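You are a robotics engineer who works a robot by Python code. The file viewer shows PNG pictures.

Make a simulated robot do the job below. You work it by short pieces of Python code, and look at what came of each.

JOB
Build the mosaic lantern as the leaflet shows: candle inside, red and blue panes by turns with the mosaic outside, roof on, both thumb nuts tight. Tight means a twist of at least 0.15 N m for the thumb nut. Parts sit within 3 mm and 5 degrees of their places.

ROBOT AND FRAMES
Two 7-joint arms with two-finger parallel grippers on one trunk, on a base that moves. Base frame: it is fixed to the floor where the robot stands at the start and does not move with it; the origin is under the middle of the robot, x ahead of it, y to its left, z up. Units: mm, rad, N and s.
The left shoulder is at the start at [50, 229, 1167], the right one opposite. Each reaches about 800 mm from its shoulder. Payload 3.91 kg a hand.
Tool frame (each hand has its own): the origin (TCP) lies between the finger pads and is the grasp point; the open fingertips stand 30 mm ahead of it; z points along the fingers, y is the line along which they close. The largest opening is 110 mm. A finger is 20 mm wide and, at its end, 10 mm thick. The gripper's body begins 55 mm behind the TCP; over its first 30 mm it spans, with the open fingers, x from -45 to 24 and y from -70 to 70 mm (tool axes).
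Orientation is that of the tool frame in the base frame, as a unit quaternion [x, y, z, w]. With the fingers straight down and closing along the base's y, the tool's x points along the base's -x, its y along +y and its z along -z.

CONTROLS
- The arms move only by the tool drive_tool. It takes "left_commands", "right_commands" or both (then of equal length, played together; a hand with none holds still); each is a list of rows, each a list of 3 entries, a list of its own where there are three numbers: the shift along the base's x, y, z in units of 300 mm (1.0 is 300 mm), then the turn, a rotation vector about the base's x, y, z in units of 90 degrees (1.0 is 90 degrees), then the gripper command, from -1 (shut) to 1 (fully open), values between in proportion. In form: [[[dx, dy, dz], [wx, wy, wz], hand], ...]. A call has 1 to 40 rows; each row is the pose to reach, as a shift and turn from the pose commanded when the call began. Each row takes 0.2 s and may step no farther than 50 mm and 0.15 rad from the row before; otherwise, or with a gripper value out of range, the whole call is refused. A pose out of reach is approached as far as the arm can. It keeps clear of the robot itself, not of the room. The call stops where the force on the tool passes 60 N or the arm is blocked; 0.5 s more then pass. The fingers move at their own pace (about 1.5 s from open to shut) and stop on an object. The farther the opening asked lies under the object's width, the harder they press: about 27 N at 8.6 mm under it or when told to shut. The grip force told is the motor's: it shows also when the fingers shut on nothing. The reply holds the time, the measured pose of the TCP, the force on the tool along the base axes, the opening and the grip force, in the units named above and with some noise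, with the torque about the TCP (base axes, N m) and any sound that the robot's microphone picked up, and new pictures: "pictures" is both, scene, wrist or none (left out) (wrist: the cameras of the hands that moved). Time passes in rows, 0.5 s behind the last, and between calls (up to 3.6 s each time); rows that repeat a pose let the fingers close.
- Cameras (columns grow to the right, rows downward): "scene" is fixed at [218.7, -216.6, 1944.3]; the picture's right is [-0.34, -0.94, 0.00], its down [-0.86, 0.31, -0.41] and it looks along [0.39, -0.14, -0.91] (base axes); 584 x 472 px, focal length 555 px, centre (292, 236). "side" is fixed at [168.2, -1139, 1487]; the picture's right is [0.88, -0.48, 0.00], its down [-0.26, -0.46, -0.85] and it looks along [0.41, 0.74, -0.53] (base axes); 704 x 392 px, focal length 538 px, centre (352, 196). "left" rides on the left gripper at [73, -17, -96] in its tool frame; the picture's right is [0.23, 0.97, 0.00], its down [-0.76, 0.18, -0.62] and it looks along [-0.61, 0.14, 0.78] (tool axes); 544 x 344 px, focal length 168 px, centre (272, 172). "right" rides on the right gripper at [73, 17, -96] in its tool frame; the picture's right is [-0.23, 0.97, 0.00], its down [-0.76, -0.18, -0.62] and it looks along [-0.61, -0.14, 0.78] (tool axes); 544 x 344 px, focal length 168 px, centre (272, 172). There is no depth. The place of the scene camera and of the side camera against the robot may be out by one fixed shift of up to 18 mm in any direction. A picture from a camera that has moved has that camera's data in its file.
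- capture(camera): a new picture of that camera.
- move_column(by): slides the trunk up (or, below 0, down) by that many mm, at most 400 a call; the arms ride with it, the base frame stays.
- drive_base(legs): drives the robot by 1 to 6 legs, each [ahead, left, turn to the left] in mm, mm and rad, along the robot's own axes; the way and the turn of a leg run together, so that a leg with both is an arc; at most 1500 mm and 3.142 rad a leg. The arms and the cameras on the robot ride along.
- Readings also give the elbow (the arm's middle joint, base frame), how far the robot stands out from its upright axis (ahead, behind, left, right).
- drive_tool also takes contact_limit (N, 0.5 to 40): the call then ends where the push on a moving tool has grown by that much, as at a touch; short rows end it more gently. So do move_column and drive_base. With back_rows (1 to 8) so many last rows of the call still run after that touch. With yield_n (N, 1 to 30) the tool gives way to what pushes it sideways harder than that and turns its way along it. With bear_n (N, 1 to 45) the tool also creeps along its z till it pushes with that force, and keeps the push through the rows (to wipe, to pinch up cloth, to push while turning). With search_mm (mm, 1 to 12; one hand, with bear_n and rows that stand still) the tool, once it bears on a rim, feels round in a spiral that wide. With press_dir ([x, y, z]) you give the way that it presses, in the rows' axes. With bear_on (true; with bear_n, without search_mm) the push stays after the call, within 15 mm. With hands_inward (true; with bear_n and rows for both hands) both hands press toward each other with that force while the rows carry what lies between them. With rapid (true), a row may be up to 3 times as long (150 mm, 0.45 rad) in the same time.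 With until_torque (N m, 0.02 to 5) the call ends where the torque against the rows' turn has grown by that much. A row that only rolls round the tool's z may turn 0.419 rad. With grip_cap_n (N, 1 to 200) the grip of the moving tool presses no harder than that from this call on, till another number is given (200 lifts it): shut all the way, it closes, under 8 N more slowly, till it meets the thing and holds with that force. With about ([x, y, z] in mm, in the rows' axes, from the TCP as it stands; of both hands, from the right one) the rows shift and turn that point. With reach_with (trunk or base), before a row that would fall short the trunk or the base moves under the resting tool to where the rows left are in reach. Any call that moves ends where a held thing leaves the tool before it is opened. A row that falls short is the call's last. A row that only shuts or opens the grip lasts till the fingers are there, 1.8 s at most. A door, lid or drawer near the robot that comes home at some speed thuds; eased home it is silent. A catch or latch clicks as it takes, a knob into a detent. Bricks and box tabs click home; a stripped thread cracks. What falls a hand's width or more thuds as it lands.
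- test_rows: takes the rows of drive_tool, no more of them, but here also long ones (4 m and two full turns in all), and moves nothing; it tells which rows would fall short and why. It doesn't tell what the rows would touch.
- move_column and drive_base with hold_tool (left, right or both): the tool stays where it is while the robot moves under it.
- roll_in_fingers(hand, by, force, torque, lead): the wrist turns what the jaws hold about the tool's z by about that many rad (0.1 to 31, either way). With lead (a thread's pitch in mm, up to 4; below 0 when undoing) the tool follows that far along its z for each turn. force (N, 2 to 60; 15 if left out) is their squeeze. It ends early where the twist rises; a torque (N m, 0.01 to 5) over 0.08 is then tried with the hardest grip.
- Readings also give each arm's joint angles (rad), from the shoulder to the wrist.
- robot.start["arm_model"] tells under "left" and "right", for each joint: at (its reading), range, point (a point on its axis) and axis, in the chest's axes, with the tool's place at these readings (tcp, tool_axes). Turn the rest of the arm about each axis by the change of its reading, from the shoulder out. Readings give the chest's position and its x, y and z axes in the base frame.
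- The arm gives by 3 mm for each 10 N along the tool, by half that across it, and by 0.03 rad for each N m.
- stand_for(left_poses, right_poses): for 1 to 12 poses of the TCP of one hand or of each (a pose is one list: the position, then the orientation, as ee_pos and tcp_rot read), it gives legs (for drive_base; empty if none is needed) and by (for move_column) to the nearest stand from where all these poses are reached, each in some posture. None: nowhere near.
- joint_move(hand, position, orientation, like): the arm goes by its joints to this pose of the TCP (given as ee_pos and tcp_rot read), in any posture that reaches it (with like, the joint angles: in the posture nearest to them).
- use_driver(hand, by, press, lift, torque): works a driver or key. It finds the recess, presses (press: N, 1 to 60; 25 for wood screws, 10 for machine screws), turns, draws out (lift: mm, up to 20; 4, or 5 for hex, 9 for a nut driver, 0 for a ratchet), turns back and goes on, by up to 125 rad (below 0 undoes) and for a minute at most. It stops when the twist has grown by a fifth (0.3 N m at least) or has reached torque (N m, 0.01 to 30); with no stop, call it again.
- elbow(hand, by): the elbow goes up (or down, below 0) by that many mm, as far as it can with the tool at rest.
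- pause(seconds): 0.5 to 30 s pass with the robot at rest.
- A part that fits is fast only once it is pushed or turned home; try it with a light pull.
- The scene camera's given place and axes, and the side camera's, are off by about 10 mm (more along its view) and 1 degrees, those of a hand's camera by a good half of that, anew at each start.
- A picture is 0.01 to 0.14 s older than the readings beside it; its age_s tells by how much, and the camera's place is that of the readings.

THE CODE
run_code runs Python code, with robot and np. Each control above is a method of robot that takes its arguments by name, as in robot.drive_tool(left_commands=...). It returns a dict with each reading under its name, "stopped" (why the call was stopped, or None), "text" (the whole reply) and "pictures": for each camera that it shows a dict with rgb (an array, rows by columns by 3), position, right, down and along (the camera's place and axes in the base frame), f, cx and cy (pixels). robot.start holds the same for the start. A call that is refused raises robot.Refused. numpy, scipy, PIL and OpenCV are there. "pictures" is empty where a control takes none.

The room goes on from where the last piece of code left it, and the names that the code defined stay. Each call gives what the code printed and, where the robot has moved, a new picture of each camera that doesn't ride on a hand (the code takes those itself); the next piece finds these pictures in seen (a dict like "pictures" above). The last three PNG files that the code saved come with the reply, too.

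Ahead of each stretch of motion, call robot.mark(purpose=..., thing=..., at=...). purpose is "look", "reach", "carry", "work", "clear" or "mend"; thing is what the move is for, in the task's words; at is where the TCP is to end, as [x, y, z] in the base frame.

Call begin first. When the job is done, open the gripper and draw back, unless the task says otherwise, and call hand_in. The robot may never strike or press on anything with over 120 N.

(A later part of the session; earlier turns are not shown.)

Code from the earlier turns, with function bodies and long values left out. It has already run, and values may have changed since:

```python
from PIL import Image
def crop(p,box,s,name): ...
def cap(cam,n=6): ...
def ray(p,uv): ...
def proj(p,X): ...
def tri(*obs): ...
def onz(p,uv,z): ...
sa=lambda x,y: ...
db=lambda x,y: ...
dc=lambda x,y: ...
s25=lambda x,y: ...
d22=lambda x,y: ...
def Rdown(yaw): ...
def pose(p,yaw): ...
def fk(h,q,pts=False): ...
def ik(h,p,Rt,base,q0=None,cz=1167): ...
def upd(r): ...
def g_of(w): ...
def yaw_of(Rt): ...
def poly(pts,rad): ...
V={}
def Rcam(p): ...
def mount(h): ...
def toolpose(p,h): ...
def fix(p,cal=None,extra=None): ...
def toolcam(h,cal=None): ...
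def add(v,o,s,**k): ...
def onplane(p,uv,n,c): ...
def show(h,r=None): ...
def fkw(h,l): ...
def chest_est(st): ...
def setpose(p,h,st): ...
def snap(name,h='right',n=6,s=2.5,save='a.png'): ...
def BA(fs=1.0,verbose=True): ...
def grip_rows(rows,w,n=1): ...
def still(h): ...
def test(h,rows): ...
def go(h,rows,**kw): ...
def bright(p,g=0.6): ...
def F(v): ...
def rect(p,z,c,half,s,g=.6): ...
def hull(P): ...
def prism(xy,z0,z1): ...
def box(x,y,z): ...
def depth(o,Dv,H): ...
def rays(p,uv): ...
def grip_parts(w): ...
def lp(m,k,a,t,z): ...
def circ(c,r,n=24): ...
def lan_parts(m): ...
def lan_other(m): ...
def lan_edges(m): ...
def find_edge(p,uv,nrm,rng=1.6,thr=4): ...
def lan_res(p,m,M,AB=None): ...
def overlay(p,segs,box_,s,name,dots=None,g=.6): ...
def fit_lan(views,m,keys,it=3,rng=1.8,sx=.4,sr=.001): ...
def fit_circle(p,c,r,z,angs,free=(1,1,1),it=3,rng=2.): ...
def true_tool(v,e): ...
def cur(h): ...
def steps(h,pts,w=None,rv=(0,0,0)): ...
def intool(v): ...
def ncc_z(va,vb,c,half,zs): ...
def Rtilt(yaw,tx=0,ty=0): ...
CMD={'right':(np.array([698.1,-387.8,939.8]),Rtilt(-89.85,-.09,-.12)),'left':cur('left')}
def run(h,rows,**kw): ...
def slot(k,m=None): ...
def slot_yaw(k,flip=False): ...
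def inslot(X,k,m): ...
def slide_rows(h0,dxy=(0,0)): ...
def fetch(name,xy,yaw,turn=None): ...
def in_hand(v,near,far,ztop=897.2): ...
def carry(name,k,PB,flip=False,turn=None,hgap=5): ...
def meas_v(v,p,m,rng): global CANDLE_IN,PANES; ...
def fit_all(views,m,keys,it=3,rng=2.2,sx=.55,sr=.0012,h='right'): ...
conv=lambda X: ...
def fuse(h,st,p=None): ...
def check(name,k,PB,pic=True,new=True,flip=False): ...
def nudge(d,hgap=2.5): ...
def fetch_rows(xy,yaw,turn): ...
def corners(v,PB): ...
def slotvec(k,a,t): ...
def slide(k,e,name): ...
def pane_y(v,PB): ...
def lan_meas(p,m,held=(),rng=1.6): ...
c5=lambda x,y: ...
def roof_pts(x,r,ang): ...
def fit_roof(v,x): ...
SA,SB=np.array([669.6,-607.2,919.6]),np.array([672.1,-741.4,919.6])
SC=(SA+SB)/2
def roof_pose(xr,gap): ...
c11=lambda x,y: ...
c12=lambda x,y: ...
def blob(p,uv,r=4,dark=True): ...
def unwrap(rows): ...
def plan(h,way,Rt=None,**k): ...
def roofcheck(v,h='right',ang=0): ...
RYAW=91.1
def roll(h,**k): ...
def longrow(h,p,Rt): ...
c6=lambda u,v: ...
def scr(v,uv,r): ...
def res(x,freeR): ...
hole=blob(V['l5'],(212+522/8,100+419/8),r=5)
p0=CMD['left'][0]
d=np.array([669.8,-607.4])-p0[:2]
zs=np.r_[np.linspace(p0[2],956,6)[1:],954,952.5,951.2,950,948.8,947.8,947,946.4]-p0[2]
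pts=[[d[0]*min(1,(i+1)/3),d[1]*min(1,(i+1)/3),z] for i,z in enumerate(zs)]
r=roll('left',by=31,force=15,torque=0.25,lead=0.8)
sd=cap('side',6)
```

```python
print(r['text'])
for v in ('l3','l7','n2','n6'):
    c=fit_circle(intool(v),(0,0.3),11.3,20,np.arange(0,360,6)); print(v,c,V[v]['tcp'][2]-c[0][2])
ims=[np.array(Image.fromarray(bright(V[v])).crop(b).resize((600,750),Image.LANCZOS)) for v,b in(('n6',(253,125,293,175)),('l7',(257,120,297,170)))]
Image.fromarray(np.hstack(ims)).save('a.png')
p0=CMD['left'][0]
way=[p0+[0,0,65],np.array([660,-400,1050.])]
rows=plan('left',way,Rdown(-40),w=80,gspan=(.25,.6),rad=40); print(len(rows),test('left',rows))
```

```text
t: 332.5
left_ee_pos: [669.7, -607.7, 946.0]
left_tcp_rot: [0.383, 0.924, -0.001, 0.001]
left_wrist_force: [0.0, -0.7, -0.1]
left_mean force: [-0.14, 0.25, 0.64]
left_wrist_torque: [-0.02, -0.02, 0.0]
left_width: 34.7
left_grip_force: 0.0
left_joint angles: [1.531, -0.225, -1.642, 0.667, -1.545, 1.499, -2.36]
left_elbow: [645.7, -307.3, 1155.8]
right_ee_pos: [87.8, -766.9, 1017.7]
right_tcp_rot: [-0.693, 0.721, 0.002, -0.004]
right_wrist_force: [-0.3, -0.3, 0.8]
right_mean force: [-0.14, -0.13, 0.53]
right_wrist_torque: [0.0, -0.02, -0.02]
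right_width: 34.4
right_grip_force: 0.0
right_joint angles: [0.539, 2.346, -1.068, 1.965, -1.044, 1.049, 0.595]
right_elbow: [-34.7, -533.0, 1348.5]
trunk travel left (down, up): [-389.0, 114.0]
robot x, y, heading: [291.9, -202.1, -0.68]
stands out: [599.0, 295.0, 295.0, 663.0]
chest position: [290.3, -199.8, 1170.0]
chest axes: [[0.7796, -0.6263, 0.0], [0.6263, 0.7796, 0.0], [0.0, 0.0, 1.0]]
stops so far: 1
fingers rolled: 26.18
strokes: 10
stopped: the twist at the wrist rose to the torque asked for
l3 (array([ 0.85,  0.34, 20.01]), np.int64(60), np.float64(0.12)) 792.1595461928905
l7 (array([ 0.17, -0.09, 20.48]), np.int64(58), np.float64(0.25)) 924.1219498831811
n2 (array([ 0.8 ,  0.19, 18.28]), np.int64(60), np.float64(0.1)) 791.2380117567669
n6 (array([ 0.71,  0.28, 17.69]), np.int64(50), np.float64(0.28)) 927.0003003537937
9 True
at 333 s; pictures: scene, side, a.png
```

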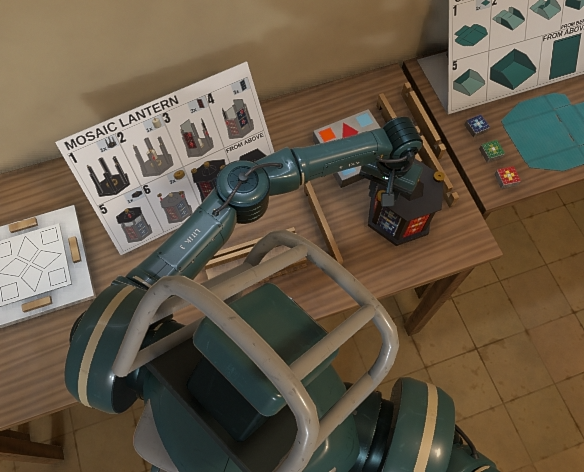

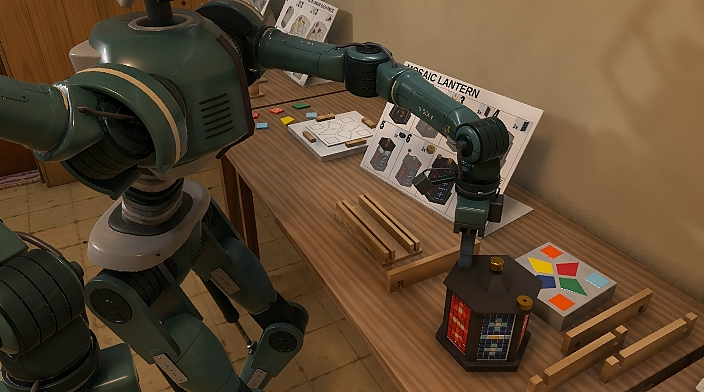

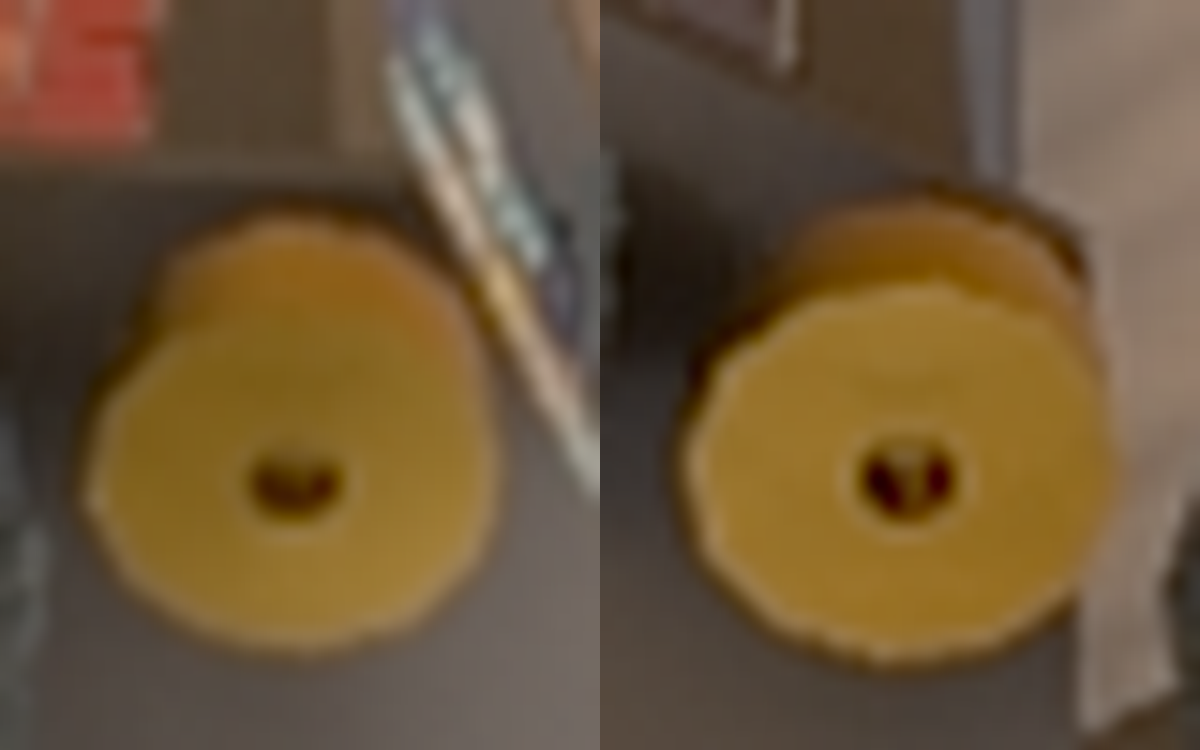

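```python
p0,R0c=CMD['left']
way=[p0+[0,0,70],np.array([660,-380,1060.])]
robot.mark(purpose='clear',thing='lantern',at=[660.,-380.,1060.])
rows=plan('left',way,R0c,w=80,gspan=(.22,.6),rad=40)
r=go('left',rows)
snap('l8','left',save=None); crop(bright(V['l8']),(0,0,544,344),2,'a.png')
sd=cap('side',8); crop(bright(sd),(420,230,560,385),6,'b.png')
sc_=cap('scene',8); crop(bright(sc_),(350,140,470,260),7,'c.png')
```

```text
err [ 1.43  1.93 -0.34] [-0.06 -0.19 -0.07]
left t 334.9 pos [ 661.4 -378.1 1059.7] ee [661.0, -377.9, 1061.4] yaw -45.16 tilt [ 0.19 -0.21] F [-0.2, 0.6, 0.3] T [-0.01, 0.0, -0.05] w 79.3 gf 0.1 q [1.733, 0.572, -1.494, 1.913, -1.391, 1.677, -1.897] chest [290.3, -199.7, 1170.0] stopped None
['stops so far: 1']
at 335 s; pictures: scene, side, a.png, b.png, c.png
```

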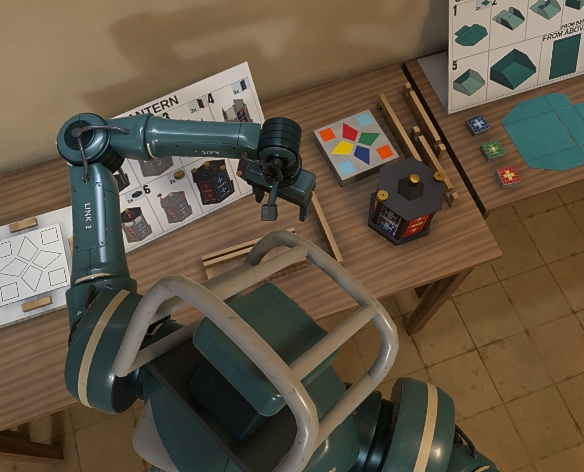

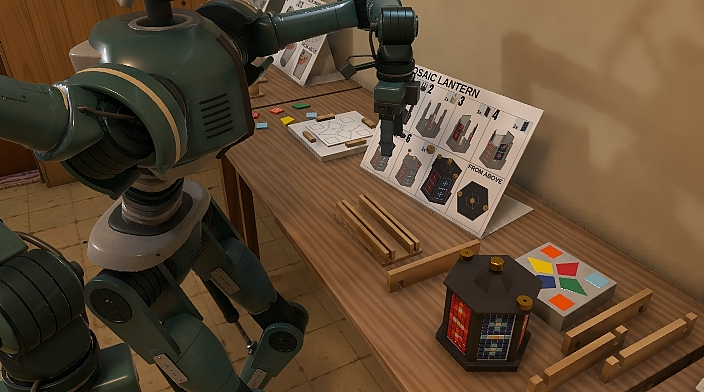

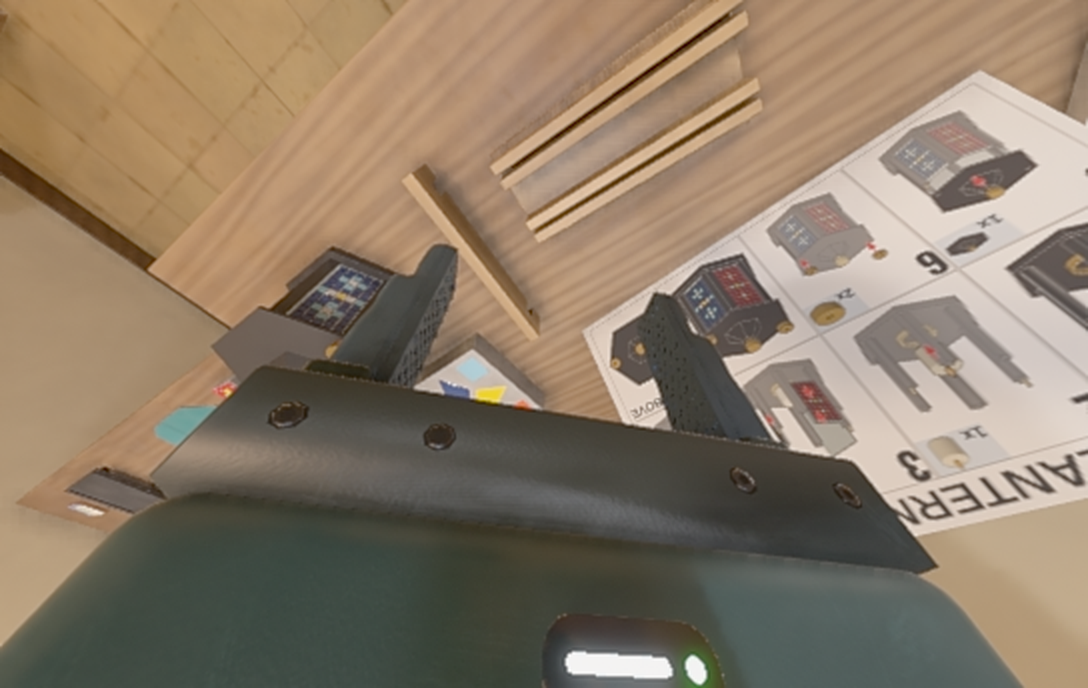

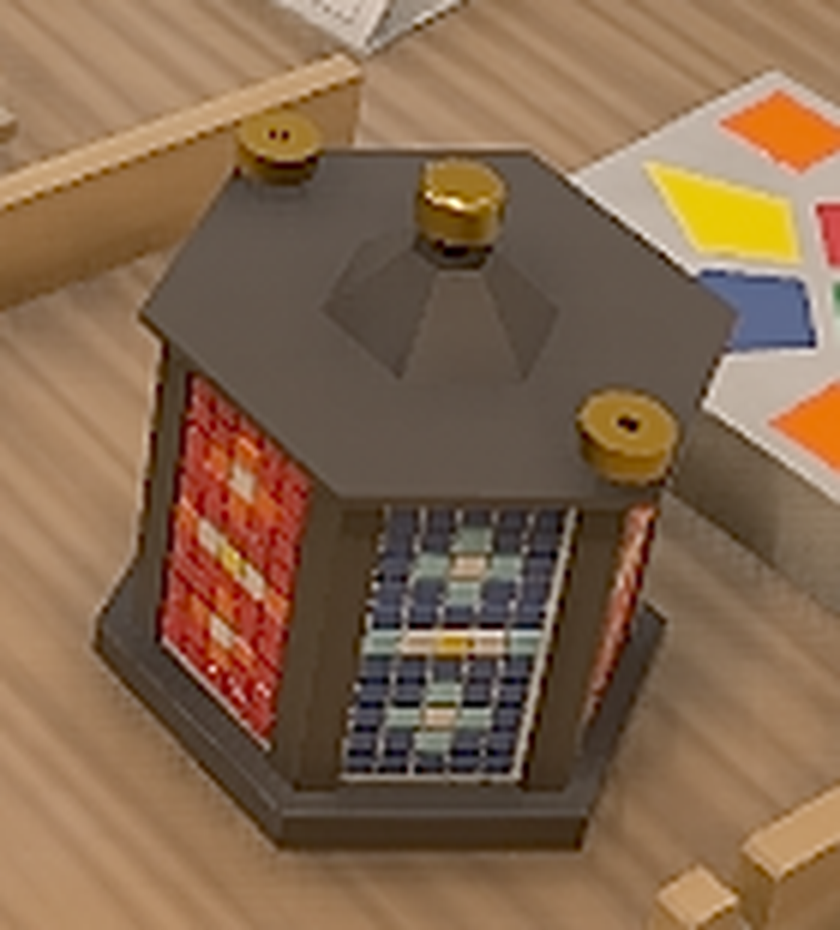

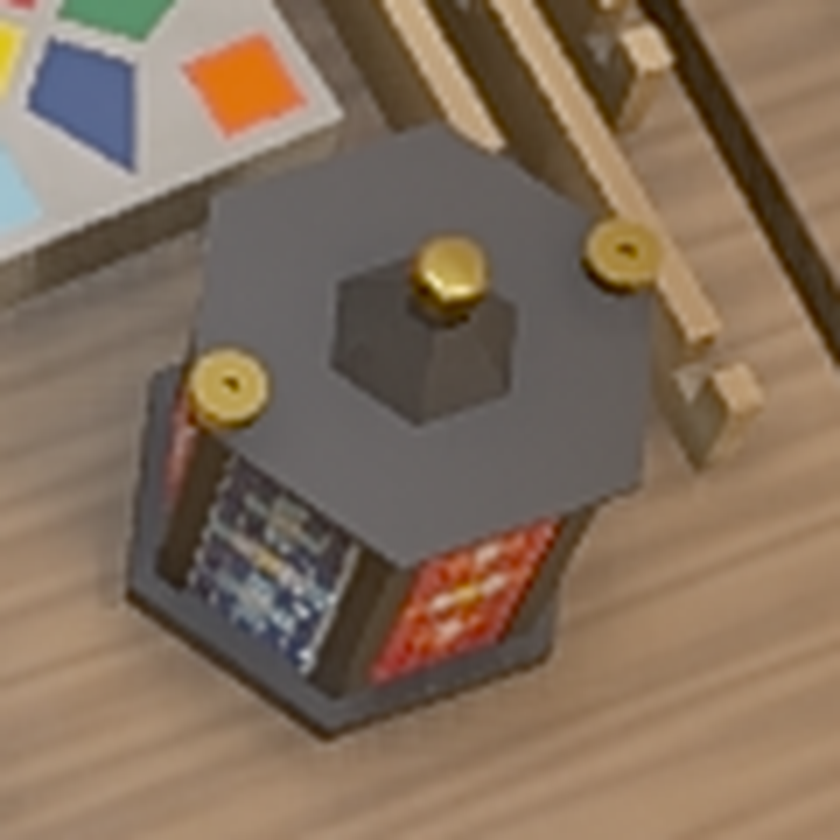

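```python
sdp=fix(dict(sd,hand='side')); scp=fix(dict(sc_,hand='scene'))
print('A',tri((sdp,(420+280/6,230+135/6)),(scp,(350+231/7,140+384/7))))
print('B',tri((sdp,(420+628/6,230+424/6)),(scp,(350+625/7,140+250/7))))
s0=robot.start['pictures']
Image.fromarray(np.hstack([s0['scene']['rgb'],sc_['rgb']])).save('a.png')
Image.fromarray(np.vstack([s0['side']['rgb'],sd['rgb']])).save('b.png')
```

```text
A (array([ 670.1, -607.7,  926.4]), [0.3, 0.3])
B (array([ 672.7, -741.1,  926.3]), [0.0, 0.0])
at 335 s; pictures: a.png, b.png
```

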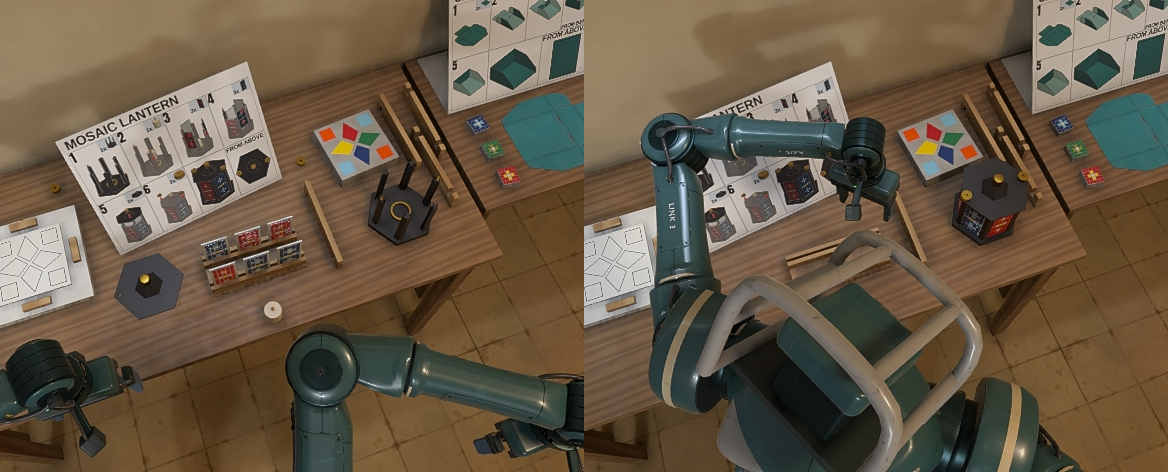

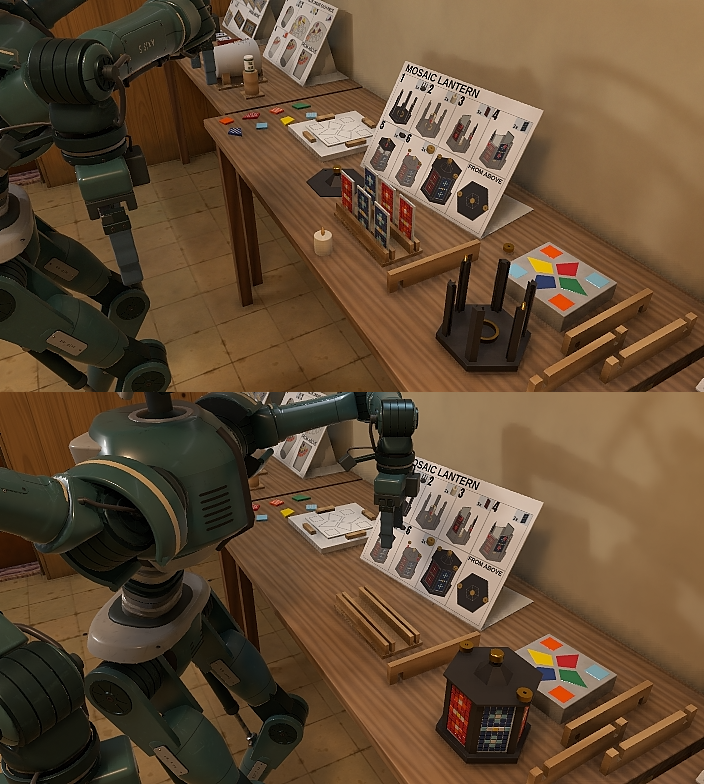

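Request:
hand_in()

```text
Handed in.
```

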